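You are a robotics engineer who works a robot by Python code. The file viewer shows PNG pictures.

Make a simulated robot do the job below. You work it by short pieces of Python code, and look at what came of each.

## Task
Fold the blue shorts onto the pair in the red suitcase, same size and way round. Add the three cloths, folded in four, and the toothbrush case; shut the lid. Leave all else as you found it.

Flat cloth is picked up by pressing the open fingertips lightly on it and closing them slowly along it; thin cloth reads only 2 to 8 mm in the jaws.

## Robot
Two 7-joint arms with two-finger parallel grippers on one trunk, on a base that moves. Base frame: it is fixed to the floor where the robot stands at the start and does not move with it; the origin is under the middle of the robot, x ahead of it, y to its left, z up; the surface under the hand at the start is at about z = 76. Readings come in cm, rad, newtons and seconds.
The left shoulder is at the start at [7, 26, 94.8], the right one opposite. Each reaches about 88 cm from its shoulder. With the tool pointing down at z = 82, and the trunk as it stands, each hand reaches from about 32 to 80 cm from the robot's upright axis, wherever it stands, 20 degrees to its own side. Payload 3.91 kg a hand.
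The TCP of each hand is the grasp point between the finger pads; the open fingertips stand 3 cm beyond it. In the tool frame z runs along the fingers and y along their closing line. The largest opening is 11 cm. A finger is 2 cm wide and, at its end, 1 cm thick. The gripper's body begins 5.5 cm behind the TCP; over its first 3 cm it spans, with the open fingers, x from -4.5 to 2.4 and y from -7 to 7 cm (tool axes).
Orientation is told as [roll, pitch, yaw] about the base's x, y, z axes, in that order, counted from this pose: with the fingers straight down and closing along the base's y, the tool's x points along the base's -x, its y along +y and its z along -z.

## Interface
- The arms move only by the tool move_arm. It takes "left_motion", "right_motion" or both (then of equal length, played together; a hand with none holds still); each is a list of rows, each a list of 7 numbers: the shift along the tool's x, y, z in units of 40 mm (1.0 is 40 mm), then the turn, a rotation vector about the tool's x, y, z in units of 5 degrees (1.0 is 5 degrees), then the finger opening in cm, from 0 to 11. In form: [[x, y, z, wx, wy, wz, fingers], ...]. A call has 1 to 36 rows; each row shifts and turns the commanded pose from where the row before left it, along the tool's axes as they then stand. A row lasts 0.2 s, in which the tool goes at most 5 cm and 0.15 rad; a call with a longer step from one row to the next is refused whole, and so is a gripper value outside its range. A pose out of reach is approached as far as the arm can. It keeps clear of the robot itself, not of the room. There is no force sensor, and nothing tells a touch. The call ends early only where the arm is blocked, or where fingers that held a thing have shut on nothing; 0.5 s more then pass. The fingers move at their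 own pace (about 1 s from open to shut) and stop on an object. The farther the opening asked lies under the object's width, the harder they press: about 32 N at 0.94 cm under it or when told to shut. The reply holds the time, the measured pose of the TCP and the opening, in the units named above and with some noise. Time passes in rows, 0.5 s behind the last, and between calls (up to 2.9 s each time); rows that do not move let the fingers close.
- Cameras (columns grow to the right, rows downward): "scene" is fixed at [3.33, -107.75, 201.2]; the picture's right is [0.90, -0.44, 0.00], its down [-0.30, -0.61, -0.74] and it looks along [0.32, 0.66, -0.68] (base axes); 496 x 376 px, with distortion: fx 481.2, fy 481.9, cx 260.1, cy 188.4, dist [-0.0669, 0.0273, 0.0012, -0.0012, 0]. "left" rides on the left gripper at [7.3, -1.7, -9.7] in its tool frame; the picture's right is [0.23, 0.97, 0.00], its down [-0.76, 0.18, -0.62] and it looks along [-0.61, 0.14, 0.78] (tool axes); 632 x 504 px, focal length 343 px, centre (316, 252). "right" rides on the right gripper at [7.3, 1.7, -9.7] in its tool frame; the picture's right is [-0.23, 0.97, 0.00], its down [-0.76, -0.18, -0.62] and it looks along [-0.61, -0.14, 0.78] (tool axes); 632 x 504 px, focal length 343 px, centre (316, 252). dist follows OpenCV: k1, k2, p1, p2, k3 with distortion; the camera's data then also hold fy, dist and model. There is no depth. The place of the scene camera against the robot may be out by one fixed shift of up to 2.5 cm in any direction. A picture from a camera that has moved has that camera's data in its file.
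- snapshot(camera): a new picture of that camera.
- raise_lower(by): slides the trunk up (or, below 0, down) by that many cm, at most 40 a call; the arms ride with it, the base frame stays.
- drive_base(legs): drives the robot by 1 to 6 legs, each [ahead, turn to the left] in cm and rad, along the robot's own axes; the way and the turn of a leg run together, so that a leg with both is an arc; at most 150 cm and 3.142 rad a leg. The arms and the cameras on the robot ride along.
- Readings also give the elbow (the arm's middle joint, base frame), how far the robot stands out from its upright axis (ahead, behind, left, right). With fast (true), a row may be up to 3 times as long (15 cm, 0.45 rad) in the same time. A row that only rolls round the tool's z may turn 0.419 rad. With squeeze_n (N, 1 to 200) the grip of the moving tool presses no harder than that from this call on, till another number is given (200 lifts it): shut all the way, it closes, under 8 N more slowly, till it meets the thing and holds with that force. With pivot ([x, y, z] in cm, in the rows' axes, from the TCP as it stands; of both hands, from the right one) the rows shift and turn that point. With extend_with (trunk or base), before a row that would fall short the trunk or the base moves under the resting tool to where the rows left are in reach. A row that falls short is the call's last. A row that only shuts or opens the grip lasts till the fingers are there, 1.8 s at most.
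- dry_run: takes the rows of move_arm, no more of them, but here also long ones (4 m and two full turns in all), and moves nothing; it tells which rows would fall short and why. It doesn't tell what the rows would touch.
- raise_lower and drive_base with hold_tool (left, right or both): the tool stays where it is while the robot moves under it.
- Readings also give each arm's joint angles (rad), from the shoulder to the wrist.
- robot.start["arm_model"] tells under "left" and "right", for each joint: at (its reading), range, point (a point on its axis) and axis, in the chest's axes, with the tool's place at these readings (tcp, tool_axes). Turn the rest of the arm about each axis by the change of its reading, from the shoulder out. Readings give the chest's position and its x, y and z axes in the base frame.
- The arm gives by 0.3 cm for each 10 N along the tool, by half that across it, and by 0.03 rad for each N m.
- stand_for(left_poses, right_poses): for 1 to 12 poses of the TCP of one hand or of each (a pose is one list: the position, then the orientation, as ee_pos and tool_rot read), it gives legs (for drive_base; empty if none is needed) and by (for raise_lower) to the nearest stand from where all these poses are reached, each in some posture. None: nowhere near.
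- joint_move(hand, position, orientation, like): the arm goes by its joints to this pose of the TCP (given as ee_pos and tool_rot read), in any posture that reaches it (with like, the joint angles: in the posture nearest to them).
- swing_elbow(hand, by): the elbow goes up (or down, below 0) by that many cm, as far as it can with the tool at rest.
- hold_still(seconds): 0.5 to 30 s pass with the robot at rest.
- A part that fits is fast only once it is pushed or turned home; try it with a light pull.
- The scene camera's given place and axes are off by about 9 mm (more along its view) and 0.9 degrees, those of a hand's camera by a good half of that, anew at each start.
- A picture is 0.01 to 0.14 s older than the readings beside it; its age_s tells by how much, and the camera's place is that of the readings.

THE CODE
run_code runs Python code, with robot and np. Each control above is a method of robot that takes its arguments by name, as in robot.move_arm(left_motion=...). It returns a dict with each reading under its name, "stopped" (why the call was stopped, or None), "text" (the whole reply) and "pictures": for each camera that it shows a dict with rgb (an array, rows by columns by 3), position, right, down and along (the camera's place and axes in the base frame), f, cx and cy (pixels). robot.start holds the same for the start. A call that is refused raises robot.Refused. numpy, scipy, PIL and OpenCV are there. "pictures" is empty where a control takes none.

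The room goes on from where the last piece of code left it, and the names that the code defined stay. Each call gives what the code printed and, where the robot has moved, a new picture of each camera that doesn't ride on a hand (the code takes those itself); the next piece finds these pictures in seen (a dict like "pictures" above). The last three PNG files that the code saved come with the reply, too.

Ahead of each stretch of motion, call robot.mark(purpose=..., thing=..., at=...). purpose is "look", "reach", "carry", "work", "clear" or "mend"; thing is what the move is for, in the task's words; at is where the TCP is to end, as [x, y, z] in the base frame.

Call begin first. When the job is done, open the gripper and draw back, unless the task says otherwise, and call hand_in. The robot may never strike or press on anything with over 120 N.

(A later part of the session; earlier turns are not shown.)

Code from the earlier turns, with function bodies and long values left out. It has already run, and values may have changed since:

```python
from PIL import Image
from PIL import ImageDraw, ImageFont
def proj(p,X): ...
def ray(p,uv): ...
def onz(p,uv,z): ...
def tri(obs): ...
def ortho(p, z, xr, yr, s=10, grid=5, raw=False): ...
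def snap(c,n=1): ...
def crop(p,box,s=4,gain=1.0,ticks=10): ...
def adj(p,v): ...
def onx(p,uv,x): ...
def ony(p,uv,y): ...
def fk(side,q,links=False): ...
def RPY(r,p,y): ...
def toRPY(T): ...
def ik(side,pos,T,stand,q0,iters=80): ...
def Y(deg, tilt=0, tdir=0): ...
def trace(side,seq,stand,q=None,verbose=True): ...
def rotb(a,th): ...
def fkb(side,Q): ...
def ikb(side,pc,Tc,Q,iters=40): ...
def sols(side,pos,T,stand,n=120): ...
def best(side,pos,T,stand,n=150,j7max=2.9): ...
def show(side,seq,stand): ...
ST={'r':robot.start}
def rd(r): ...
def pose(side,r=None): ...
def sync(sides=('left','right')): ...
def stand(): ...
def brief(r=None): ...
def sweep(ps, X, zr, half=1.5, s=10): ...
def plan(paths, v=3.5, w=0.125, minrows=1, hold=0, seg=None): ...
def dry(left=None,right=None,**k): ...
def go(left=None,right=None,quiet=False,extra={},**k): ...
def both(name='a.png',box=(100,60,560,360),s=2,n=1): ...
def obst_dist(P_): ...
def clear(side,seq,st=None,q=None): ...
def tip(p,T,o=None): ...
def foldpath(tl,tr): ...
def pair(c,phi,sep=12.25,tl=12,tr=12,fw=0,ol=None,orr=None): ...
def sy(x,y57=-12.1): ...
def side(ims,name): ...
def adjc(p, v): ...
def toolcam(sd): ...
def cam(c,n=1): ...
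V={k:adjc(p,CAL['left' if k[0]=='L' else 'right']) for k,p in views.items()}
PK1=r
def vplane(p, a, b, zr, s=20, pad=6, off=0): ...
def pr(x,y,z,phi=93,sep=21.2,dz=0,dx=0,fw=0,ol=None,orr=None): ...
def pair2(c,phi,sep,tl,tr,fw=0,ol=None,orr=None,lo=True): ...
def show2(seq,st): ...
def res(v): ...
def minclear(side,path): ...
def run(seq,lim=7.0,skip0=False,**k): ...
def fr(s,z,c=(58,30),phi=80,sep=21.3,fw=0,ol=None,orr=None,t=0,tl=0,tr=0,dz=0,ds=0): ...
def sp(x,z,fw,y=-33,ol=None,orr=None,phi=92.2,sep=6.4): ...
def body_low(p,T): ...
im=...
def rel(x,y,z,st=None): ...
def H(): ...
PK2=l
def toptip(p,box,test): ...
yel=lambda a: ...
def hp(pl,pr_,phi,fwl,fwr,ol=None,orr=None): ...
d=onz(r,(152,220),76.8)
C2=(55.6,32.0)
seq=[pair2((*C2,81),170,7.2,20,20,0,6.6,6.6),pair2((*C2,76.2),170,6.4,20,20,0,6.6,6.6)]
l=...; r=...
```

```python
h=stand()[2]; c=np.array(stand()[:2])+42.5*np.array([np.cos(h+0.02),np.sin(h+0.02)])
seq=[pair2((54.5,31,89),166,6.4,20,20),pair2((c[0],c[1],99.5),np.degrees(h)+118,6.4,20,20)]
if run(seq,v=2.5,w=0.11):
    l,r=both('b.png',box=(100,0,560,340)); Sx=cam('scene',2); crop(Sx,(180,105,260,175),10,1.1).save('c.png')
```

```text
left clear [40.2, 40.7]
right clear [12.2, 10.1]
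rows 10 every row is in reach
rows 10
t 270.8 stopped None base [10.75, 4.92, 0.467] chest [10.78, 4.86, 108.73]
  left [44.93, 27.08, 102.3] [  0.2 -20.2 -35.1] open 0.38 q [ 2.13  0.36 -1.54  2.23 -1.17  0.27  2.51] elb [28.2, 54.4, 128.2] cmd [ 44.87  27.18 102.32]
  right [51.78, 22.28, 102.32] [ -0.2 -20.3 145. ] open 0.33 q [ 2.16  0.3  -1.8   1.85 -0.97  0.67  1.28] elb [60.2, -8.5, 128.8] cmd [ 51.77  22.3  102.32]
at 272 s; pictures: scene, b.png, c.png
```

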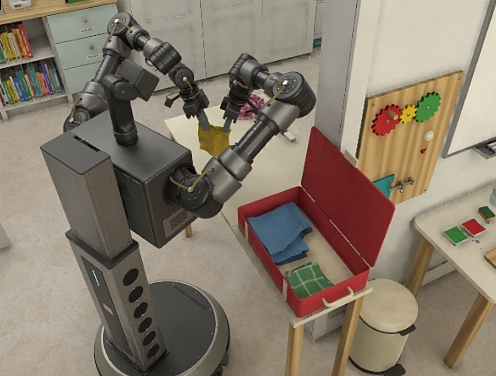

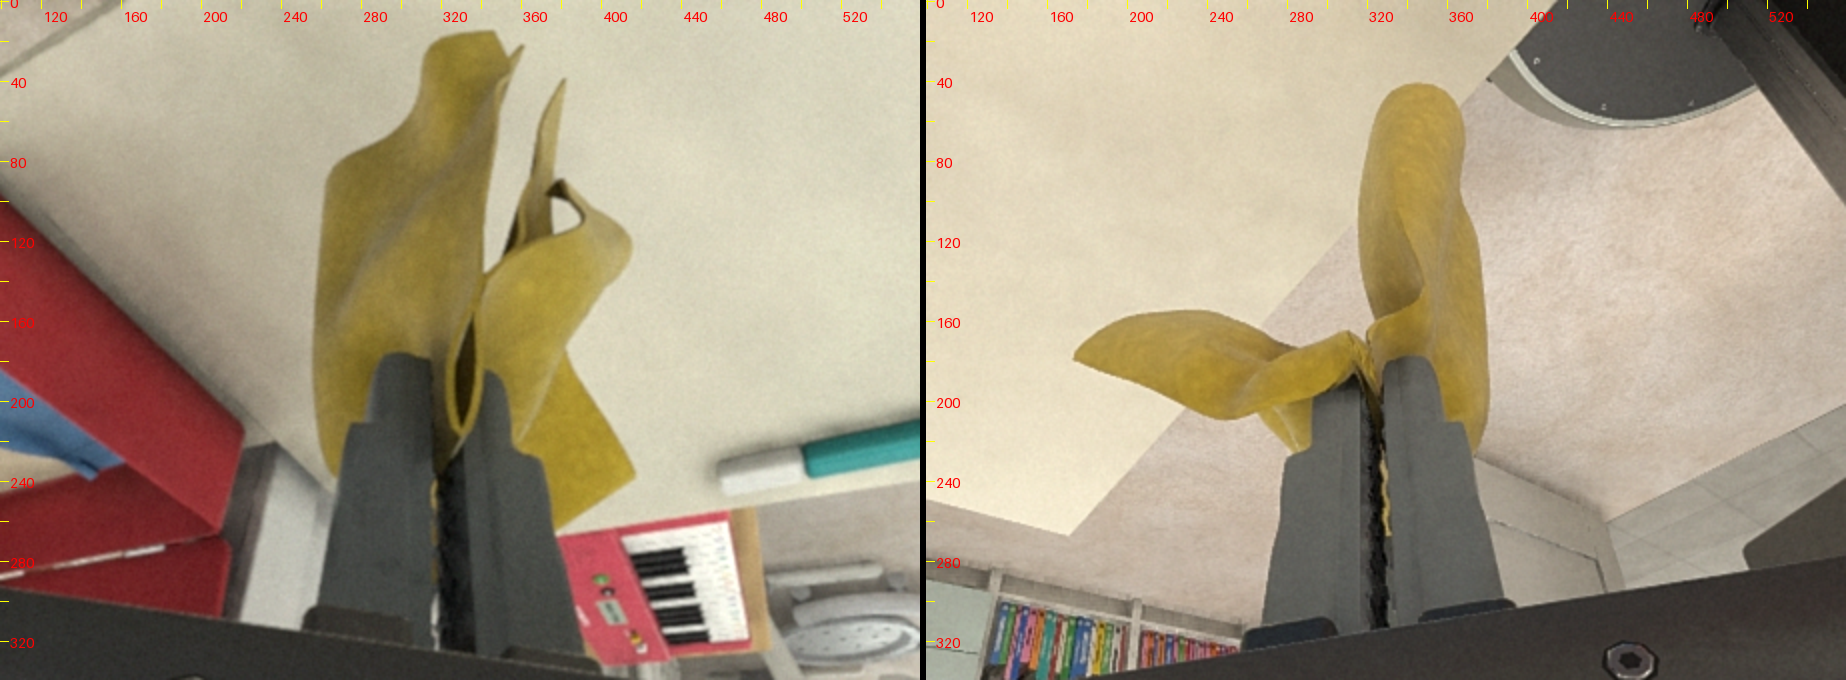

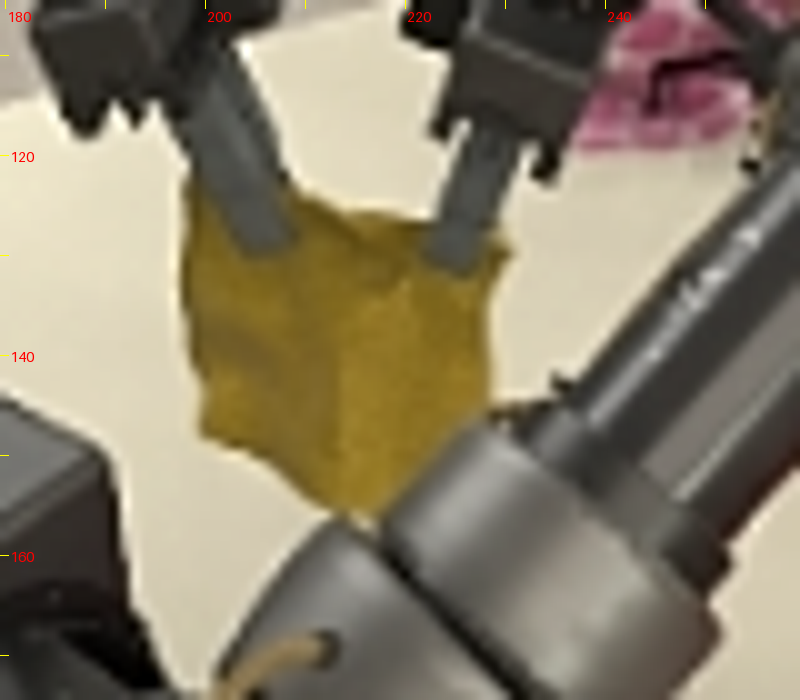

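```python
r=rd(robot.drive_base(legs=[[0,-1.03]])); sync(); brief()
seq=[sp(56,96,12,y=-30),sp(65,88.3,24),sp(64.2,85.0,24),sp(59,84.9,21)]
if run(seq,v=[3,2.5,1.3,1.6],w=0.11):
    l,r=both('b.png',box=(100,0,560,340))
```

```text
t 275.2 stopped None base [10.8, 4.65, -0.571] chest [10.78, 4.86, 108.73]
  left [47.35, -13.26, 102.29] [  0.  -19.8 -94.7] open 0.38 q [ 2.13  0.36 -1.54  2.22 -1.18  0.28  2.5 ] elb [62.3, 14.9, 128.1] cmd [ 47.35 -13.26 102.29]
  right [46.65, -21.55, 102.3] [  0.1 -20.2  85.5] open 0.33 q [ 2.16  0.3  -1.8   1.85 -0.98  0.67  1.28] elb [24.5, -44.5, 128.8] cmd [ 46.65 -21.55 102.3 ]
left clear [13.1, 11.5, 10.7, 11.0]
right clear [19.2, 12.7, 12.8, 14.7]
rows 17 every row is in reach
rows 17
t 279.6 stopped None base [10.8, 4.65, -0.571] chest [10.77, 4.8, 108.73]
  left [57.79, -28.75, 87.5] [ 22.1 -18.8 -95.2] open 0.38 q [ 1.87 -0.04 -1.92  1.62 -1.15 -0.22  2.21] elb [58.7, -0.5, 118.9] cmd [ 57.83 -28.74  87.53]
  right [58.15, -37.16, 87.56] [-22.4 -18.5  99.5] open 0.33 q [ 1.86  0.38 -2.08  1.46 -0.68  0.42  0.59] elb [25.9, -49.5, 117.6] cmd [ 58.15 -37.19  87.53]
at 280 s; pictures: scene, b.png
```

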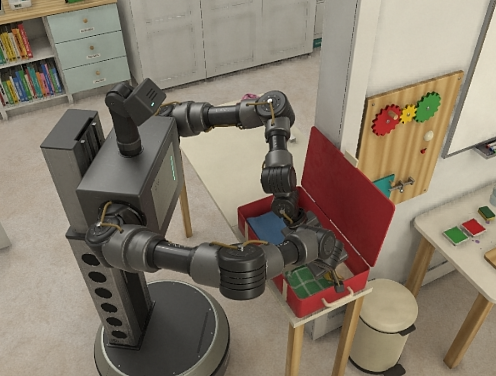

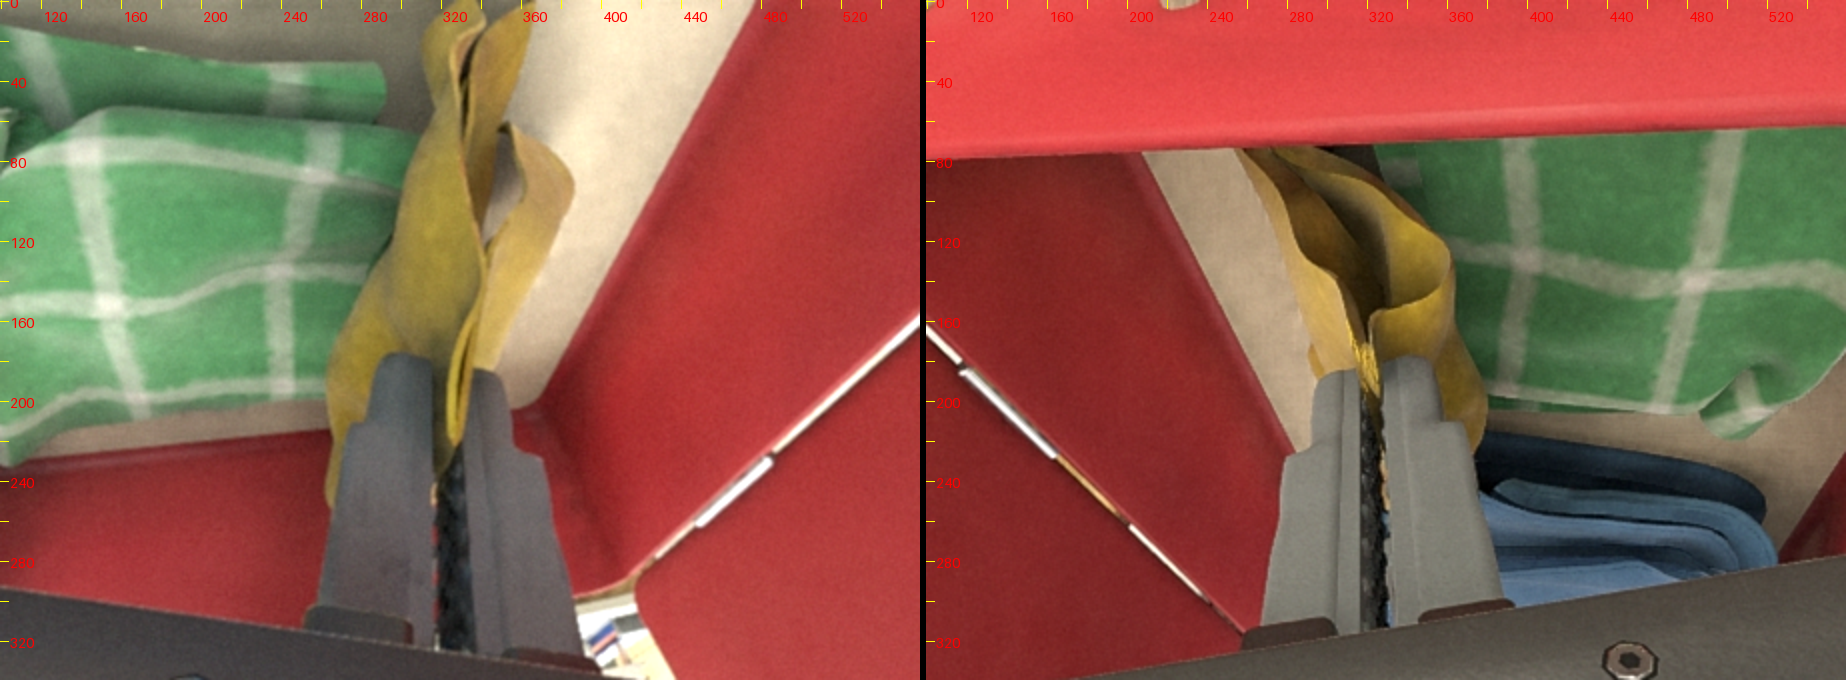

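```python
import inspect
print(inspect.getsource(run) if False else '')
robot.mark(purpose='carry',thing='yellow cloth',at=[53.2,-33,84])
run([sp(55.5,83.5,12), sp(53.2,81.2,2)], v=1.4, w=0.09)
brief()
both('y_lay3.png',None)
```

```text
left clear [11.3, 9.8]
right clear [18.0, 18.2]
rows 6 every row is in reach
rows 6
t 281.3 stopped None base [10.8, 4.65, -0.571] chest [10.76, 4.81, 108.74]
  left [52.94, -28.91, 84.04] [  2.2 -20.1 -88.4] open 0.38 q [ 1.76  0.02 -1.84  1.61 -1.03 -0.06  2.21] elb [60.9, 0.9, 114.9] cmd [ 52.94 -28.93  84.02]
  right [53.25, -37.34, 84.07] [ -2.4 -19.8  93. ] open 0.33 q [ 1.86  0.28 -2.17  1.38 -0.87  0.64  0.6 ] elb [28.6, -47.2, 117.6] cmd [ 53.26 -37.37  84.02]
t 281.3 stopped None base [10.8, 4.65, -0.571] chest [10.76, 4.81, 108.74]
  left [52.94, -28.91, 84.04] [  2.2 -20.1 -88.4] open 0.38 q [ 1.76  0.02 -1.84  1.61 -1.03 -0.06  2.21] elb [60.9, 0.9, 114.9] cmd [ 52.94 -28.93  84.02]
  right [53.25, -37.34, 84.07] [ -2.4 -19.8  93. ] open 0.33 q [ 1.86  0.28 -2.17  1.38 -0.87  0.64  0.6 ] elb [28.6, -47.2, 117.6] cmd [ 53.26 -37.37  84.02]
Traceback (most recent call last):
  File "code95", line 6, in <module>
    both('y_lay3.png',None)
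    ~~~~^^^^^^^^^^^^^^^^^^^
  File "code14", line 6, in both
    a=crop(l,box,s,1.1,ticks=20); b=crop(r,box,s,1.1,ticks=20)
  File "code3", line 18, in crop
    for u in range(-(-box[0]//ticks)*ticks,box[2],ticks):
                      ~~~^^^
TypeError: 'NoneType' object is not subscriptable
at 281 s; pictures: scene
```

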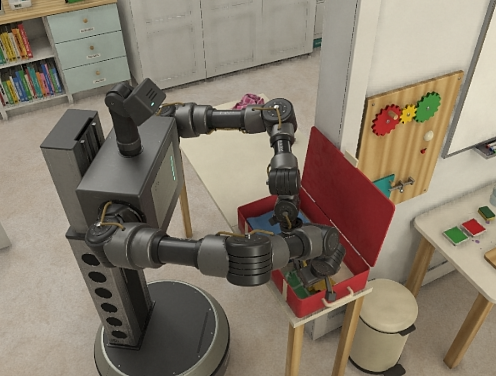

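```python
both('y_lay3.png',(0,0,632,504))
```

```text
at 281 s; pictures: none, as the robot has not moved
```

View /workdir/runs/start0/y_lay3.png

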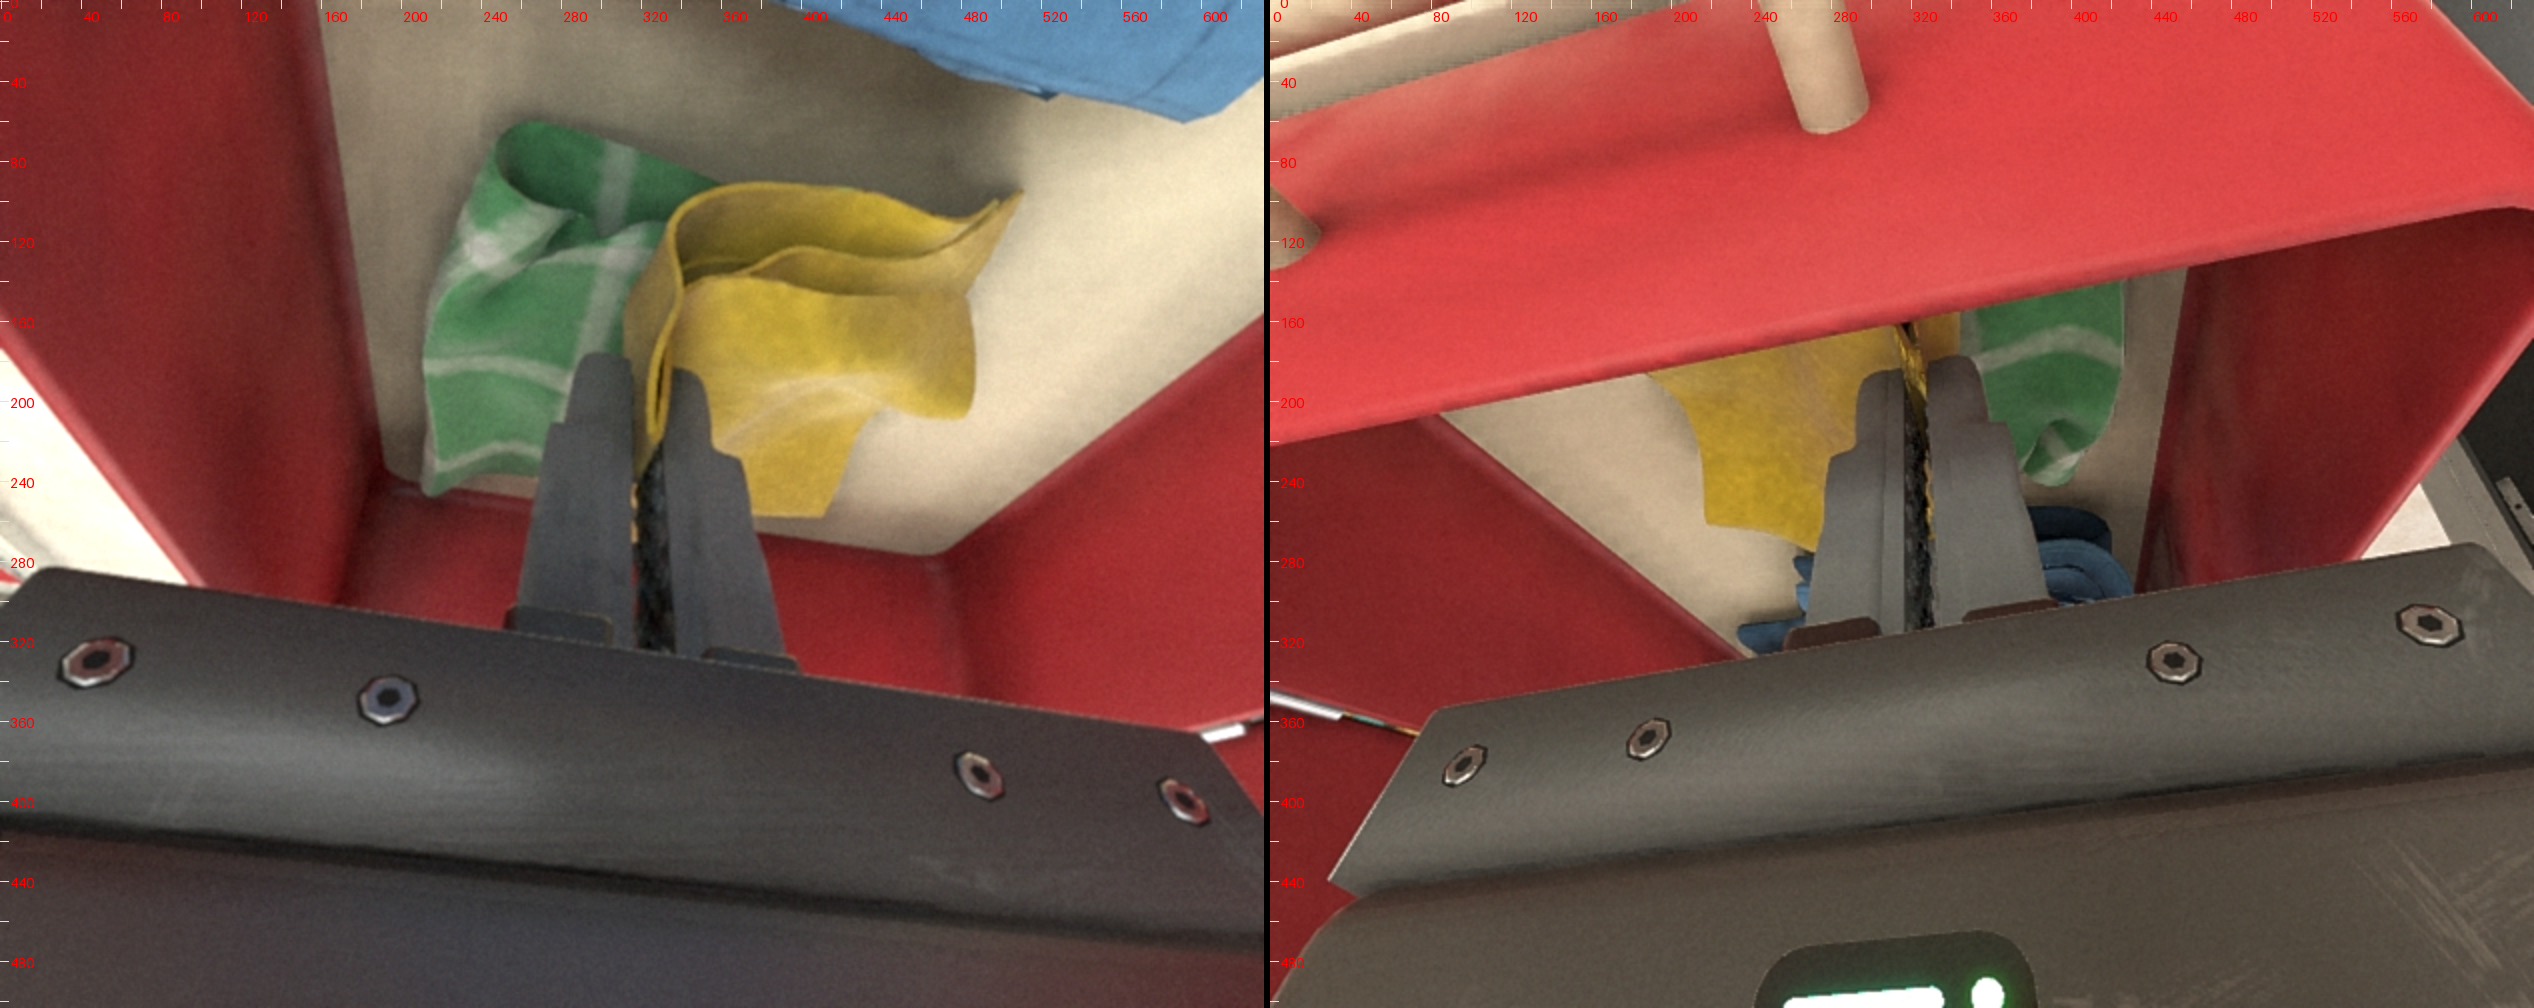

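```python
both('a.png',(100,60,560,400))
```

```text
at 281 s; pictures: a.png
```

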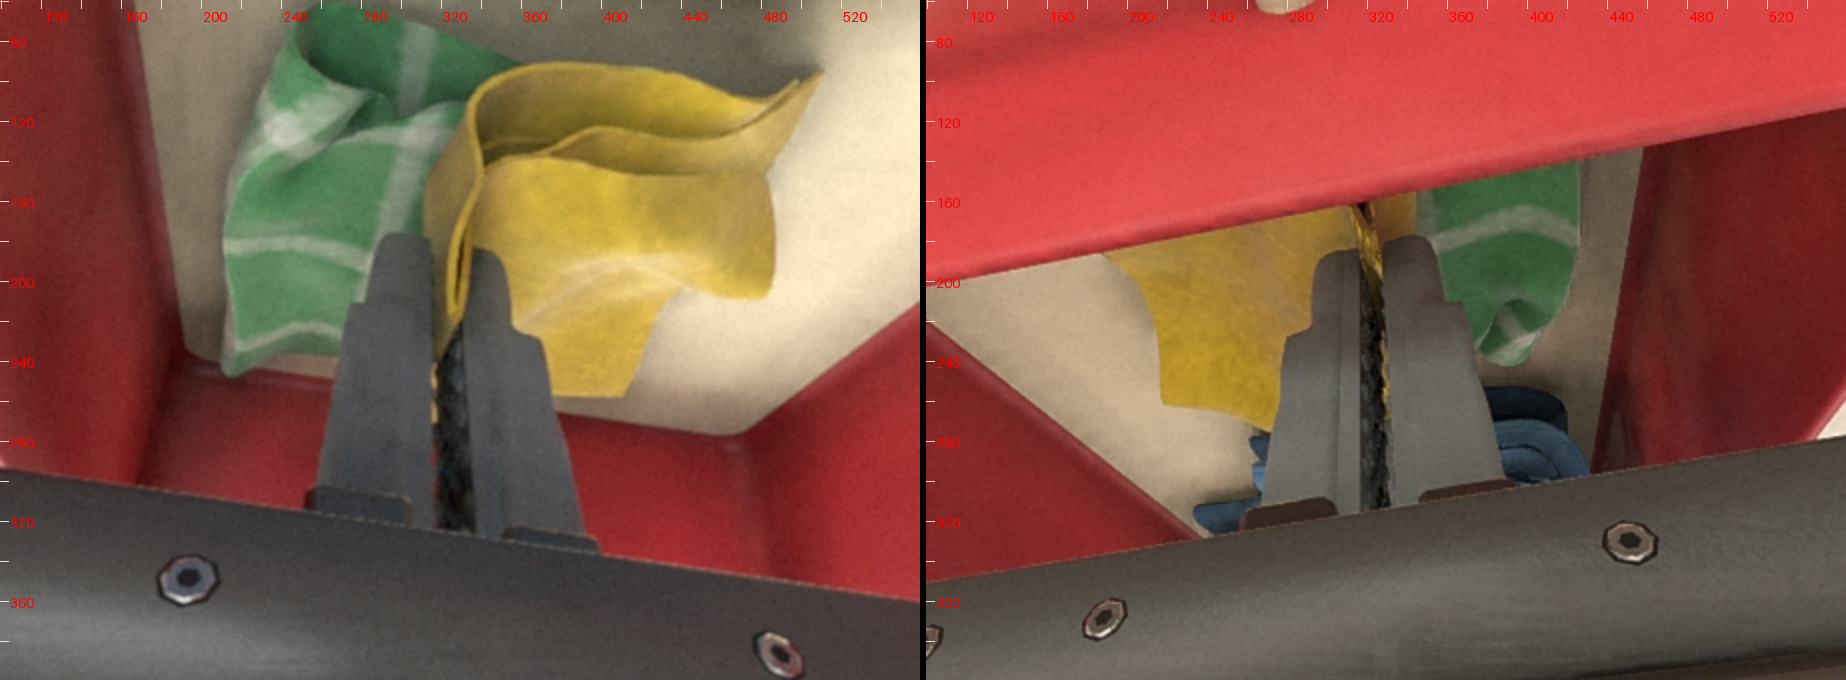

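```python
L=cam('left',2); R=cam('right',2)
a=ortho(L,79.5,(43,73),(-46,-18),s=28,grid=5); b=ortho(R,79.5,(43,73),(-46,-18),s=28,grid=5)
side([a,b],'a.png')
for px in [(505,95),(480,150),(483,200),(405,255),(360,255),(335,110),(380,92)]:
    print(px,[np.round(onz(L,*px,z),1) if False else None for z in (78,80)])
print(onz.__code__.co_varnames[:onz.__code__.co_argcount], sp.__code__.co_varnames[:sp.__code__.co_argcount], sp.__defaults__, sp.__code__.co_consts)
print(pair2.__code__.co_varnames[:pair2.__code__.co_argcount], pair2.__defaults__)
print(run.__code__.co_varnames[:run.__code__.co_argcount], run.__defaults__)
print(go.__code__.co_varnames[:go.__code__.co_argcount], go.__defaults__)
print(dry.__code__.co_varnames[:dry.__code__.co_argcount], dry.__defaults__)
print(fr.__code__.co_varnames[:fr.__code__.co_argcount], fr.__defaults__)
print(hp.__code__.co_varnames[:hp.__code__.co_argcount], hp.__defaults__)
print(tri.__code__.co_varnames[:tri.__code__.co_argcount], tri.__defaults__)
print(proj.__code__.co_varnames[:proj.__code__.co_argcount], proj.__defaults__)
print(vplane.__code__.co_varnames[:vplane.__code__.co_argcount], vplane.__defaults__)
print(list(V.keys()))
```

```text
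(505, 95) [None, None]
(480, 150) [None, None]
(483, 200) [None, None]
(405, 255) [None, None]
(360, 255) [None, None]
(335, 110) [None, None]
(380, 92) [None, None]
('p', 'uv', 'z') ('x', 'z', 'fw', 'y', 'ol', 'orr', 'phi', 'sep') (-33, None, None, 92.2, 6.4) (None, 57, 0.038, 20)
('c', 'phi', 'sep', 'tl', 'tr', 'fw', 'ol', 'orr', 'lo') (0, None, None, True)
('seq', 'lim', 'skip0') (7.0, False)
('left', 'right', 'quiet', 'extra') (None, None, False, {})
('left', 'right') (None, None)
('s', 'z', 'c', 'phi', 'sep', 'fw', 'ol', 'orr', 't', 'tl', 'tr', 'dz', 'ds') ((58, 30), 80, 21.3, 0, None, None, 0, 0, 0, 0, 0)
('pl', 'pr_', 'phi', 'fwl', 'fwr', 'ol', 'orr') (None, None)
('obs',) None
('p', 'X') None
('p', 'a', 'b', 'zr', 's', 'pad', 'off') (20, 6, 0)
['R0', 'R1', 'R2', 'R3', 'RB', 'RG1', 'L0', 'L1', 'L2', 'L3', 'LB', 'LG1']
at 281 s; pictures: a.png
```

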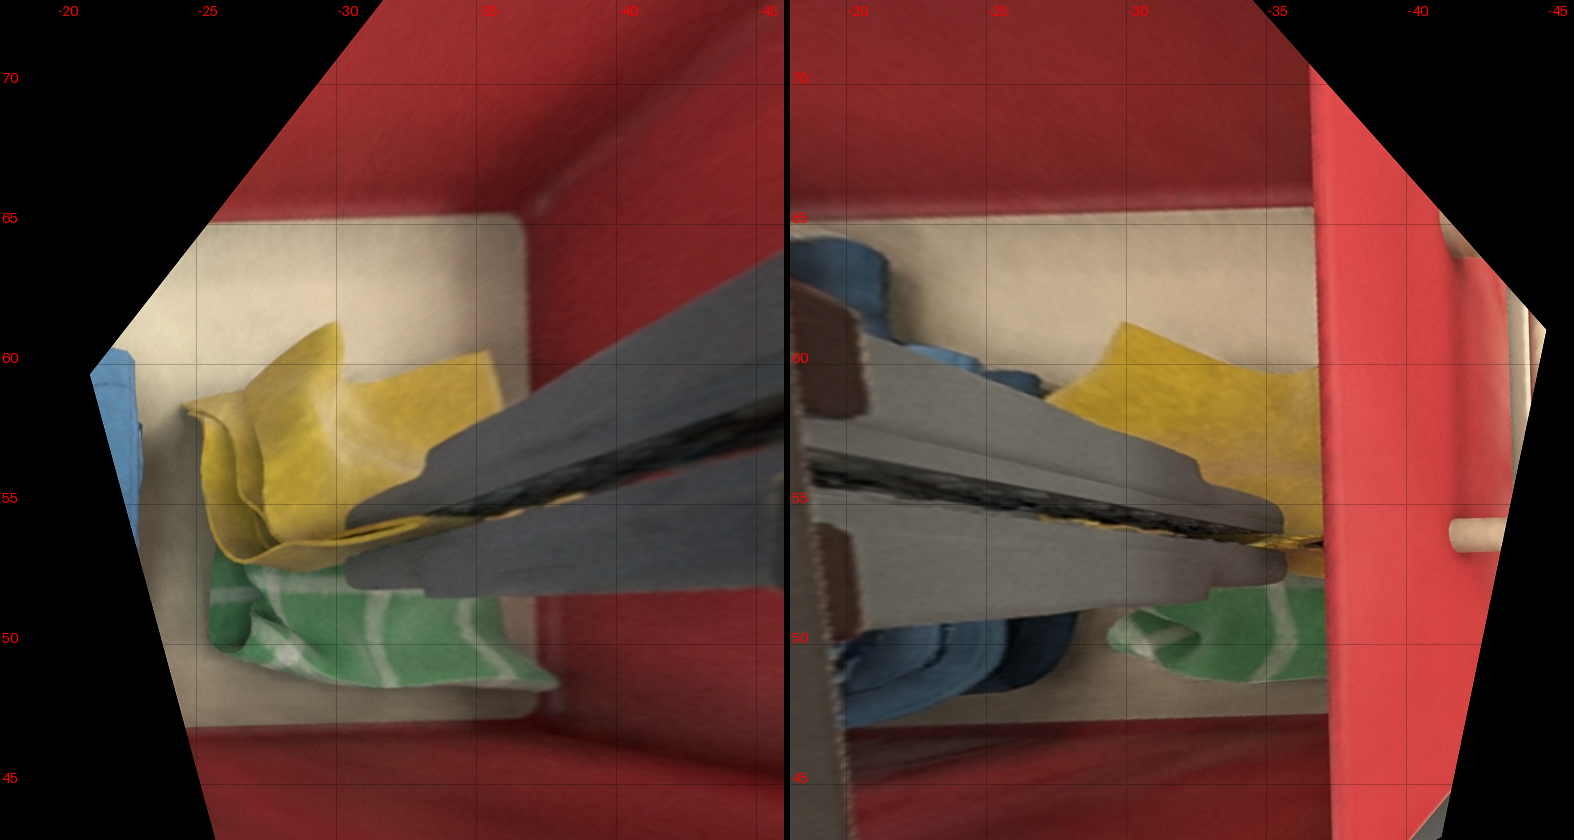

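```python
robot.mark(purpose='clear',thing='yellow cloth',at=[51.5,-29,99])
go([(None,None,2.2)],[(None,None,2.2)],quiet=True)
run([sp(51.6,83.6,2,ol=2.4,orr=2.4), sp(51.0,87,0,ol=2.8,orr=2.8), pair2((51.5,-29,96),95,16,12,12,0,4,4)], v=[1.5,2.2,3.3])
L=cam('left',2); R=cam('right',2)
a=ortho(L,79.5,(43,73),(-46,-18),s=28,grid=5); b=ortho(R,79.5,(43,73),(-46,-18),s=28,grid=5)
side([a,b],'a.png')
both('b.png',(100,0,560,340))
```

```text
left clear [10.2, 10.6, 10.7]
right clear [18.8, 20.1, 19.9]
rows 9 every row is in reach
rows 9
t 284.4 stopped None base [10.8, 4.65, -0.571] chest [10.76, 4.78, 108.77]
  left [50.71, -20.46, 98.97] [ -0.1 -11.8 -85. ] open 3.98 q [ 2.09  0.14 -1.71  1.85 -1.21  0.32  2.44] elb [59.7, 7.0, 127.3] cmd [ 50.75 -20.41  98.93]
  right [52.24, -37.57, 99.01] [  0.1 -11.9  94.9] open 4.03 q [ 2.17  0.21 -2.21  1.39 -1.06  0.85  0.56] elb [26.8, -42.6, 128.5] cmd [ 52.25 -37.59  98.93]
at 284 s; pictures: scene, a.png, b.png
```

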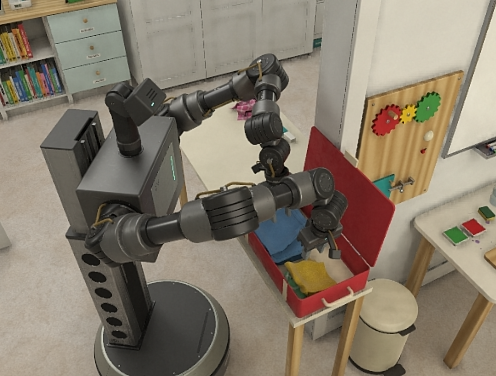

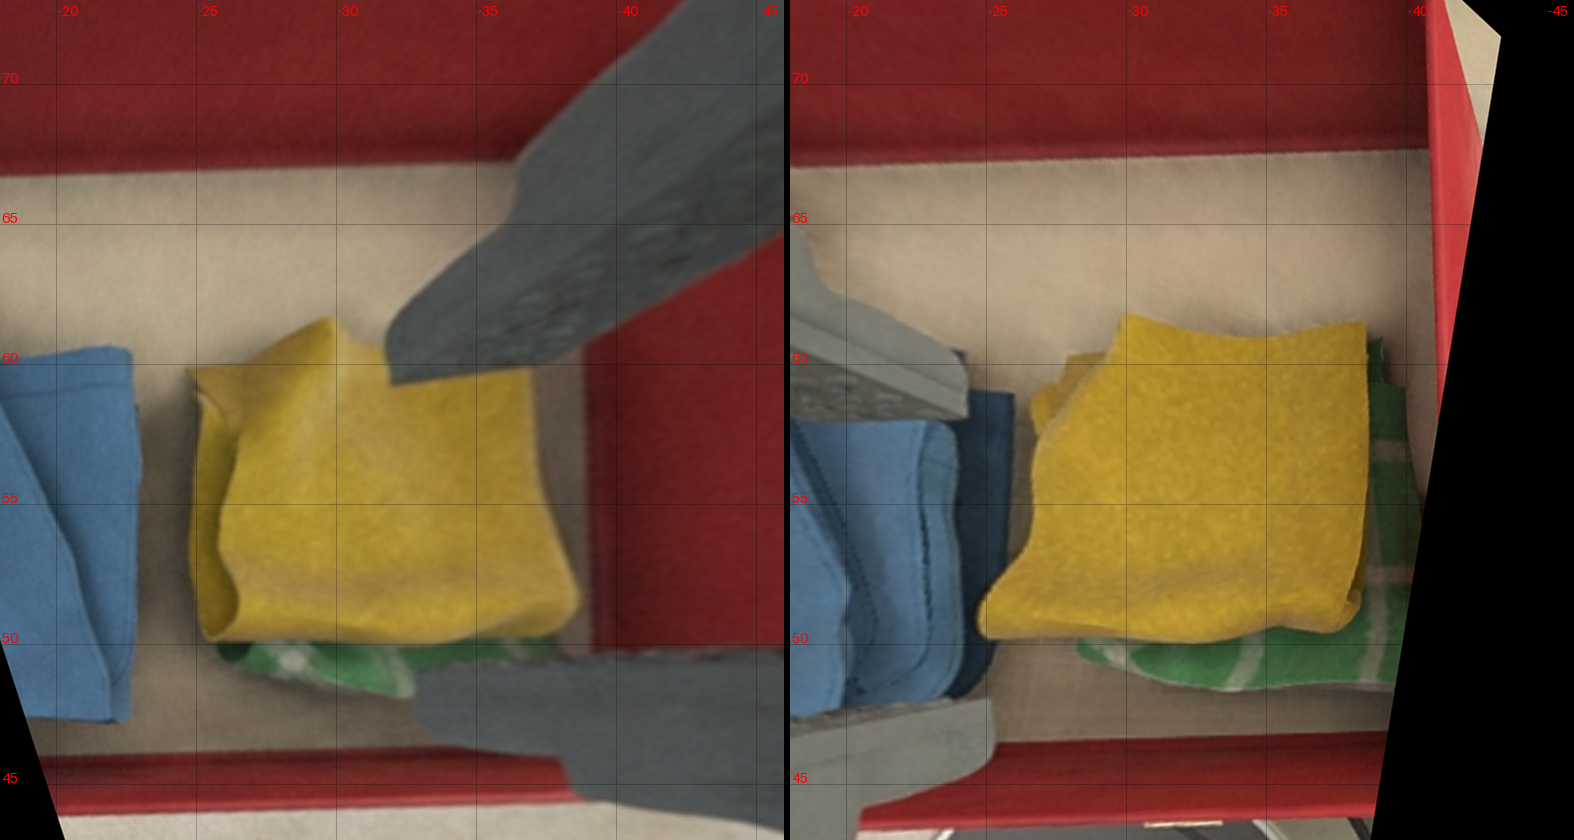

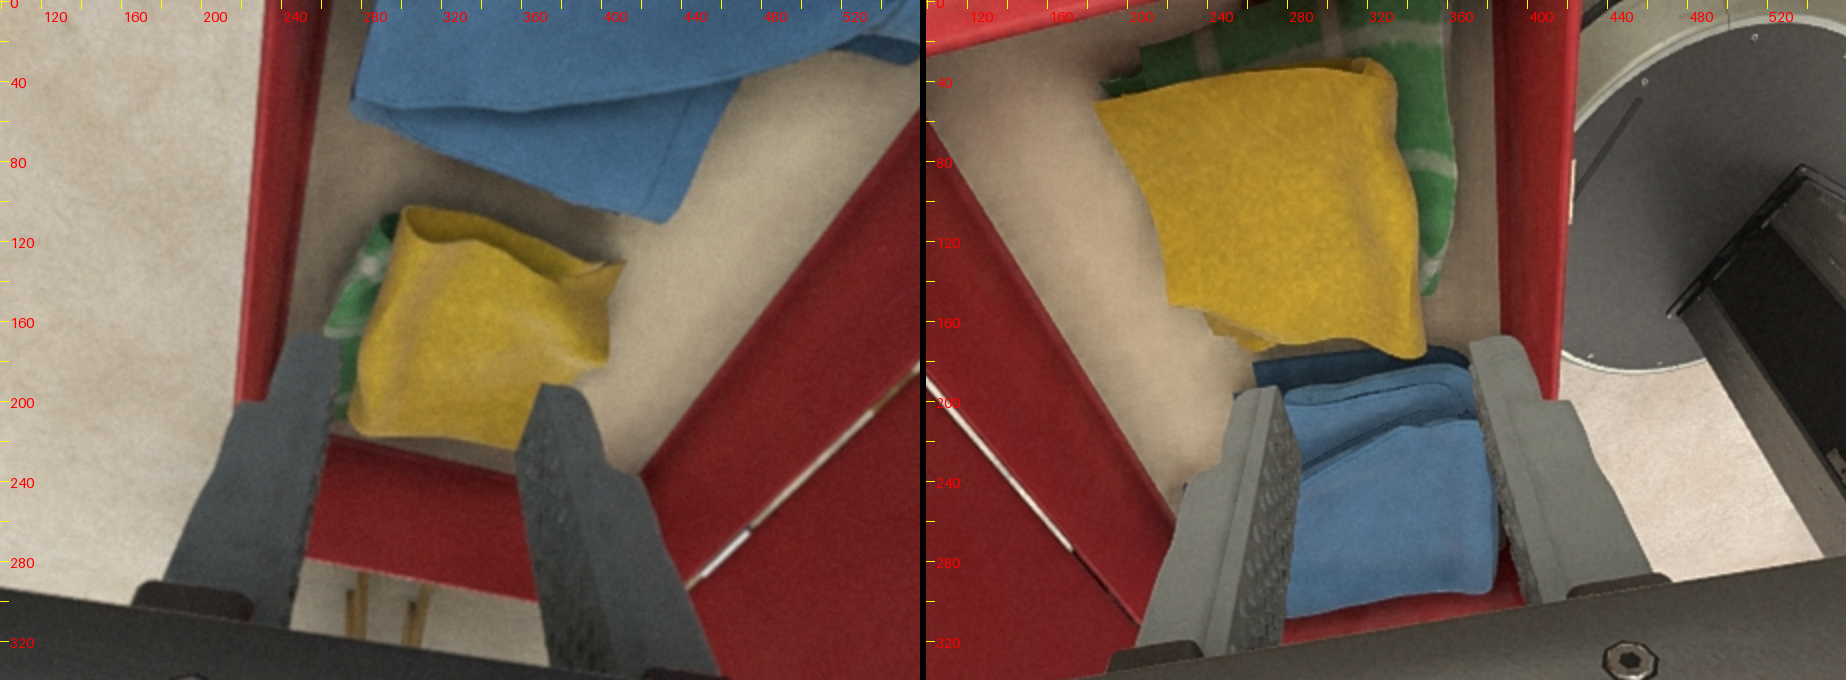

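```python
V['LY']=L; V['RY']=R
ims=[]
for z in (79.5,80.5,81.5):
    a=np.array(ortho(L,z,(46,66),(-42,-22),s=25,grid=5)).astype(float); b=np.array(ortho(R,z,(46,66),(-42,-22),s=25,grid=5)).astype(float)
    ims.append(Image.fromarray(((a+b)/2).astype('uint8')))
side(ims,'a.png')
ims=[ortho(p,76.5,(62,94),(46,80),s=20,grid=5) for p in (V['RG1'],PK1,PK2)]
side(ims,'b.png')
for n,p in (('RG1',V['RG1']),('PK1',PK1),('PK2',PK2),('L1',V['L1'])):
    print(n,np.round(p['position'],1),np.round(proj(p,np.array([78,64,77.])),0))
```

```text
RG1 [ 70.7  28.1 111.1] [117. 251.]
PK1 [ 67.3  27.7 118.7] [161. 222.]
PK2 [ 33.2  64.6 116.4] [449. 291.]
L1 [ 30.3  49.8 118.7] [334. 321.]
at 284 s; pictures: a.png
```

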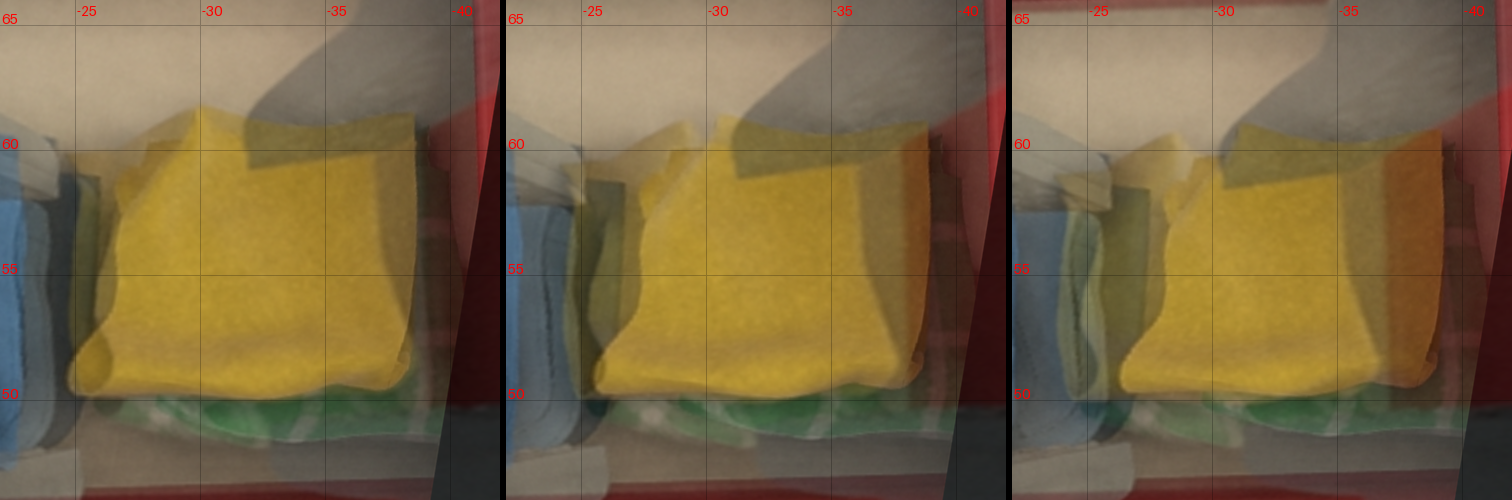

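View /workdir/runs/start0/b.png

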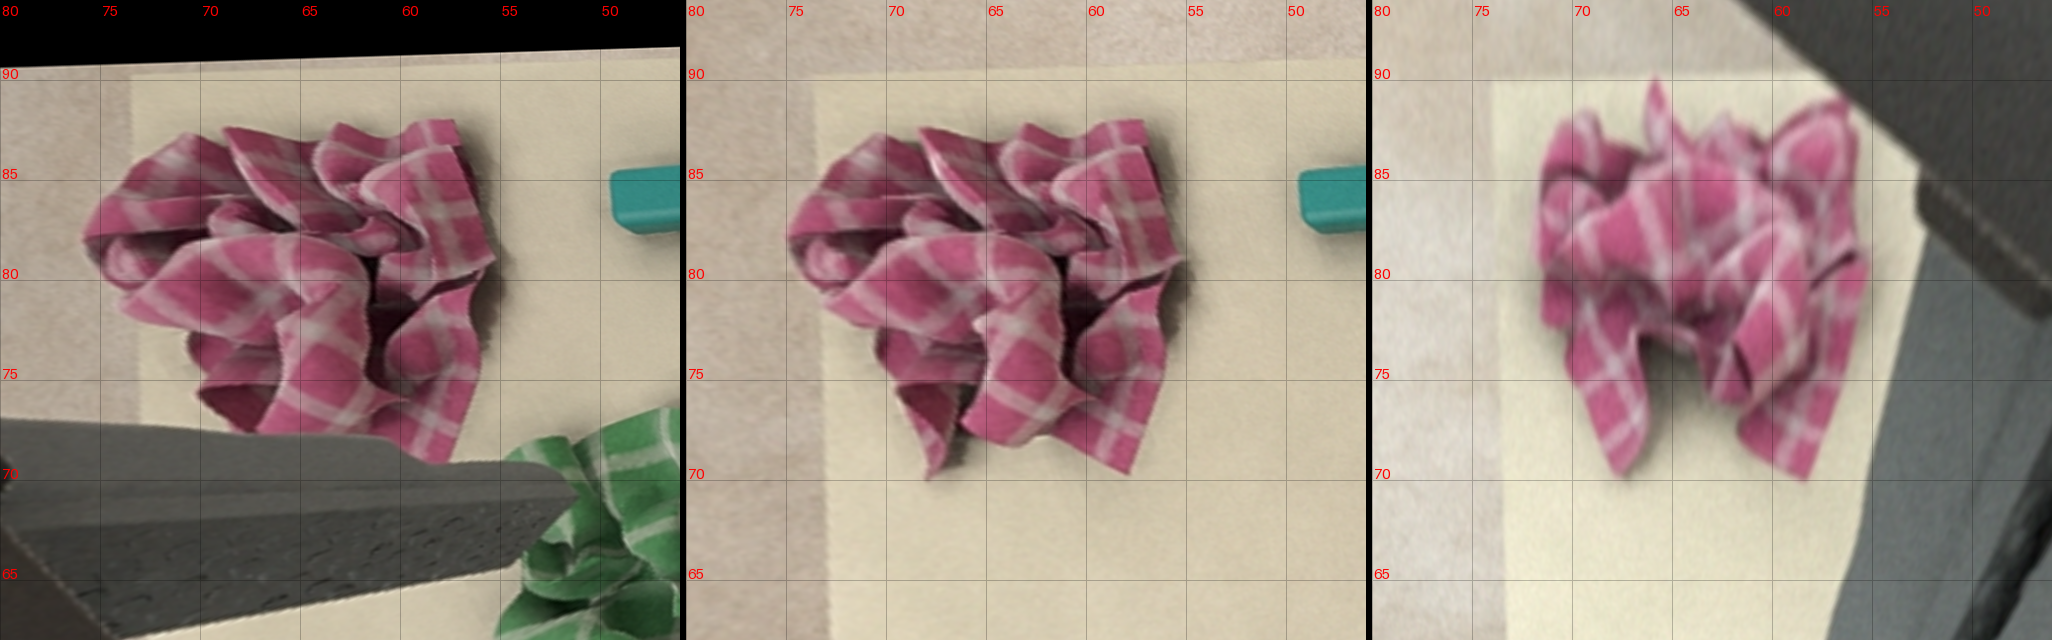

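```python
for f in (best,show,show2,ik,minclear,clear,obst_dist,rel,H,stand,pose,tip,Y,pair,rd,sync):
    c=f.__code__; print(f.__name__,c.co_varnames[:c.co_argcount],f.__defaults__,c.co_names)
r=robot.dry_run(left_motion=[[0,0,0,0,0,0,4]])
print(r['text'][:600])
print([k for k in robot.start.keys()])
print({k:robot.start[k] for k in robot.start if 'stand' in k or 'out' in k or 'extent' in k})
ims=[crop(PK2,(400,230,510,340),8,1.1,10),crop(PK1,(110,170,220,280),8,1.1,10)]
side(ims,'a.png')
```

```text
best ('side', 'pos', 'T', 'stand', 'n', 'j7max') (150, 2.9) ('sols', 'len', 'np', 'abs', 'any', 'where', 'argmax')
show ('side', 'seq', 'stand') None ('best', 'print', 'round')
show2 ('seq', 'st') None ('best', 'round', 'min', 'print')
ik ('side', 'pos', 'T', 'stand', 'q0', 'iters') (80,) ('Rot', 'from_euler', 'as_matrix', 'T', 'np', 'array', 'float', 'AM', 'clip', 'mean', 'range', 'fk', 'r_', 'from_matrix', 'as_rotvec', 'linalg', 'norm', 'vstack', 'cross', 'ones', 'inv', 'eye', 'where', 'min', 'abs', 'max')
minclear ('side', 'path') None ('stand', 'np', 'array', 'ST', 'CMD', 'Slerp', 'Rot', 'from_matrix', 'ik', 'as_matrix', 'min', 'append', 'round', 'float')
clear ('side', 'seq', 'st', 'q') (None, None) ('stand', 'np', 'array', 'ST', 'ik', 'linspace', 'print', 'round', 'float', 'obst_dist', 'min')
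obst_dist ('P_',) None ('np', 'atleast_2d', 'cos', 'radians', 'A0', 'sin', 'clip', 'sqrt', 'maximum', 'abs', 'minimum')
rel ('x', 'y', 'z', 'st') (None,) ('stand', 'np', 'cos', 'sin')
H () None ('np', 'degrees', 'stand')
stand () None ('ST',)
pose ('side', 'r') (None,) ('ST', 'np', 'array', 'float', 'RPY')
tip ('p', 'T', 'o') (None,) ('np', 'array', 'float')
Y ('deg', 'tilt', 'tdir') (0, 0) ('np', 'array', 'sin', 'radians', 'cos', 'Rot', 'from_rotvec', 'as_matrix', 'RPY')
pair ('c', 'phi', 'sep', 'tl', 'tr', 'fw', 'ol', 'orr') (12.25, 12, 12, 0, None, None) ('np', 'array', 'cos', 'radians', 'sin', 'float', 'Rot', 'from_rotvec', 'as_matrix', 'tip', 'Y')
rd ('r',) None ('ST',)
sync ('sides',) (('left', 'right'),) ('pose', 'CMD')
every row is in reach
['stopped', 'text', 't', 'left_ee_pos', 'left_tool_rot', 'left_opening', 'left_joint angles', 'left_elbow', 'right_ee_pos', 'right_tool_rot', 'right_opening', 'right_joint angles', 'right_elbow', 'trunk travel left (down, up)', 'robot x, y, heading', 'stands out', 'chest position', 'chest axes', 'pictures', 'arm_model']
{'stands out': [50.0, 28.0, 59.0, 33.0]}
at 284 s; pictures: scene, a.png
```

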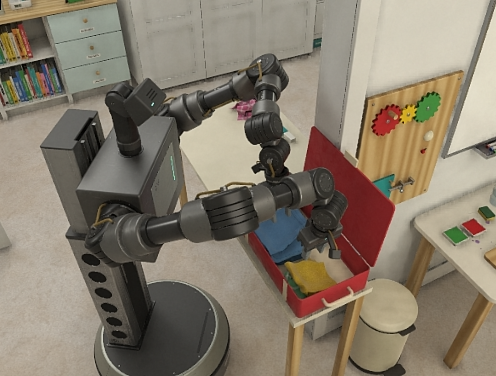

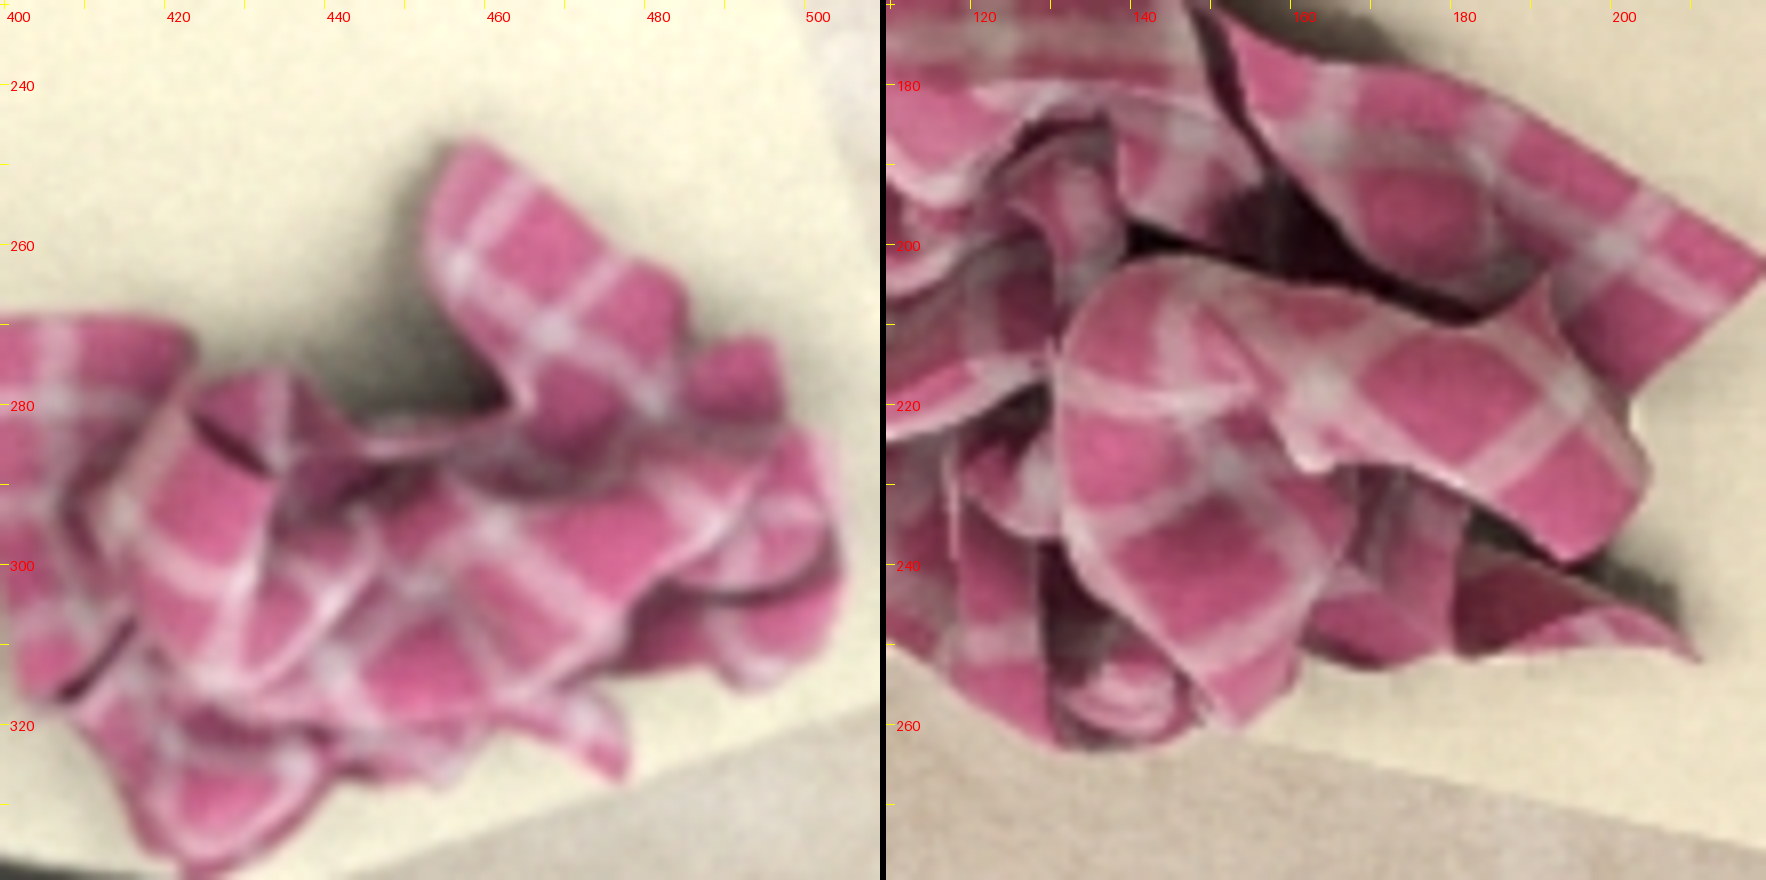

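```python
S=cam('scene',2)
print(stand(), ST['stands out'], ST['trunk travel left (down, up)'])
im=crop(S,(40,60,260,376),4,1.5,20)
from PIL import ImageDraw
d=ImageDraw.Draw(im)
def box(a0,a1,b,z0,z1,col):
    P=[(x,y,z) for x in (a0,a1) for y in (-b,b) for z in (z0,z1)]
    U=[(np.array(proj(S,np.array(rel(*p)))).ravel()-np.array([40,60])+0.5)*4 for p in P]
    for i in range(8):
        for j in range(i):
            if sum(P[i][k]!=P[j][k] for k in range(3))==1: d.line([tuple(U[i]),tuple(U[j])],fill=col)
box(-6,10,19,88,120,(0,255,0))
im.save('a.png')
```

```text
Traceback (most recent call last):
  File "code103", line 2, in <module>
    print(stand(), ST['stands out'], ST['trunk travel left (down, up)'])
                   ~~^^^^^^^^^^^^^^
KeyError: 'stands out'
at 284 s; pictures: none, as the robot has not moved
```

```python
print(stand(), list(ST.keys()))
im=crop(S,(40,60,260,376),4,1.5,20)
from PIL import ImageDraw
d=ImageDraw.Draw(im)
def box(a0,a1,b,z0,z1,col):
    P=[(x,y,z) for x in (a0,a1) for y in (-b,b) for z in (z0,z1)]
    U=[(np.array(proj(S,np.array(rel(*p)))).ravel()-np.array([40,60])+0.5)*4 for p in P]
    for i in range(8):
        for j in range(i):
            if sum(P[i][k]!=P[j][k] for k in range(3))==1: d.line([tuple(U[i]),tuple(U[j])],fill=col)
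box(-6,10,19,88,120,(0,255,0))
im.save('a.png')
```

```text
(10.76, 4.78, -0.571, 108.77) ['r']
at 284 s; pictures: a.png
```

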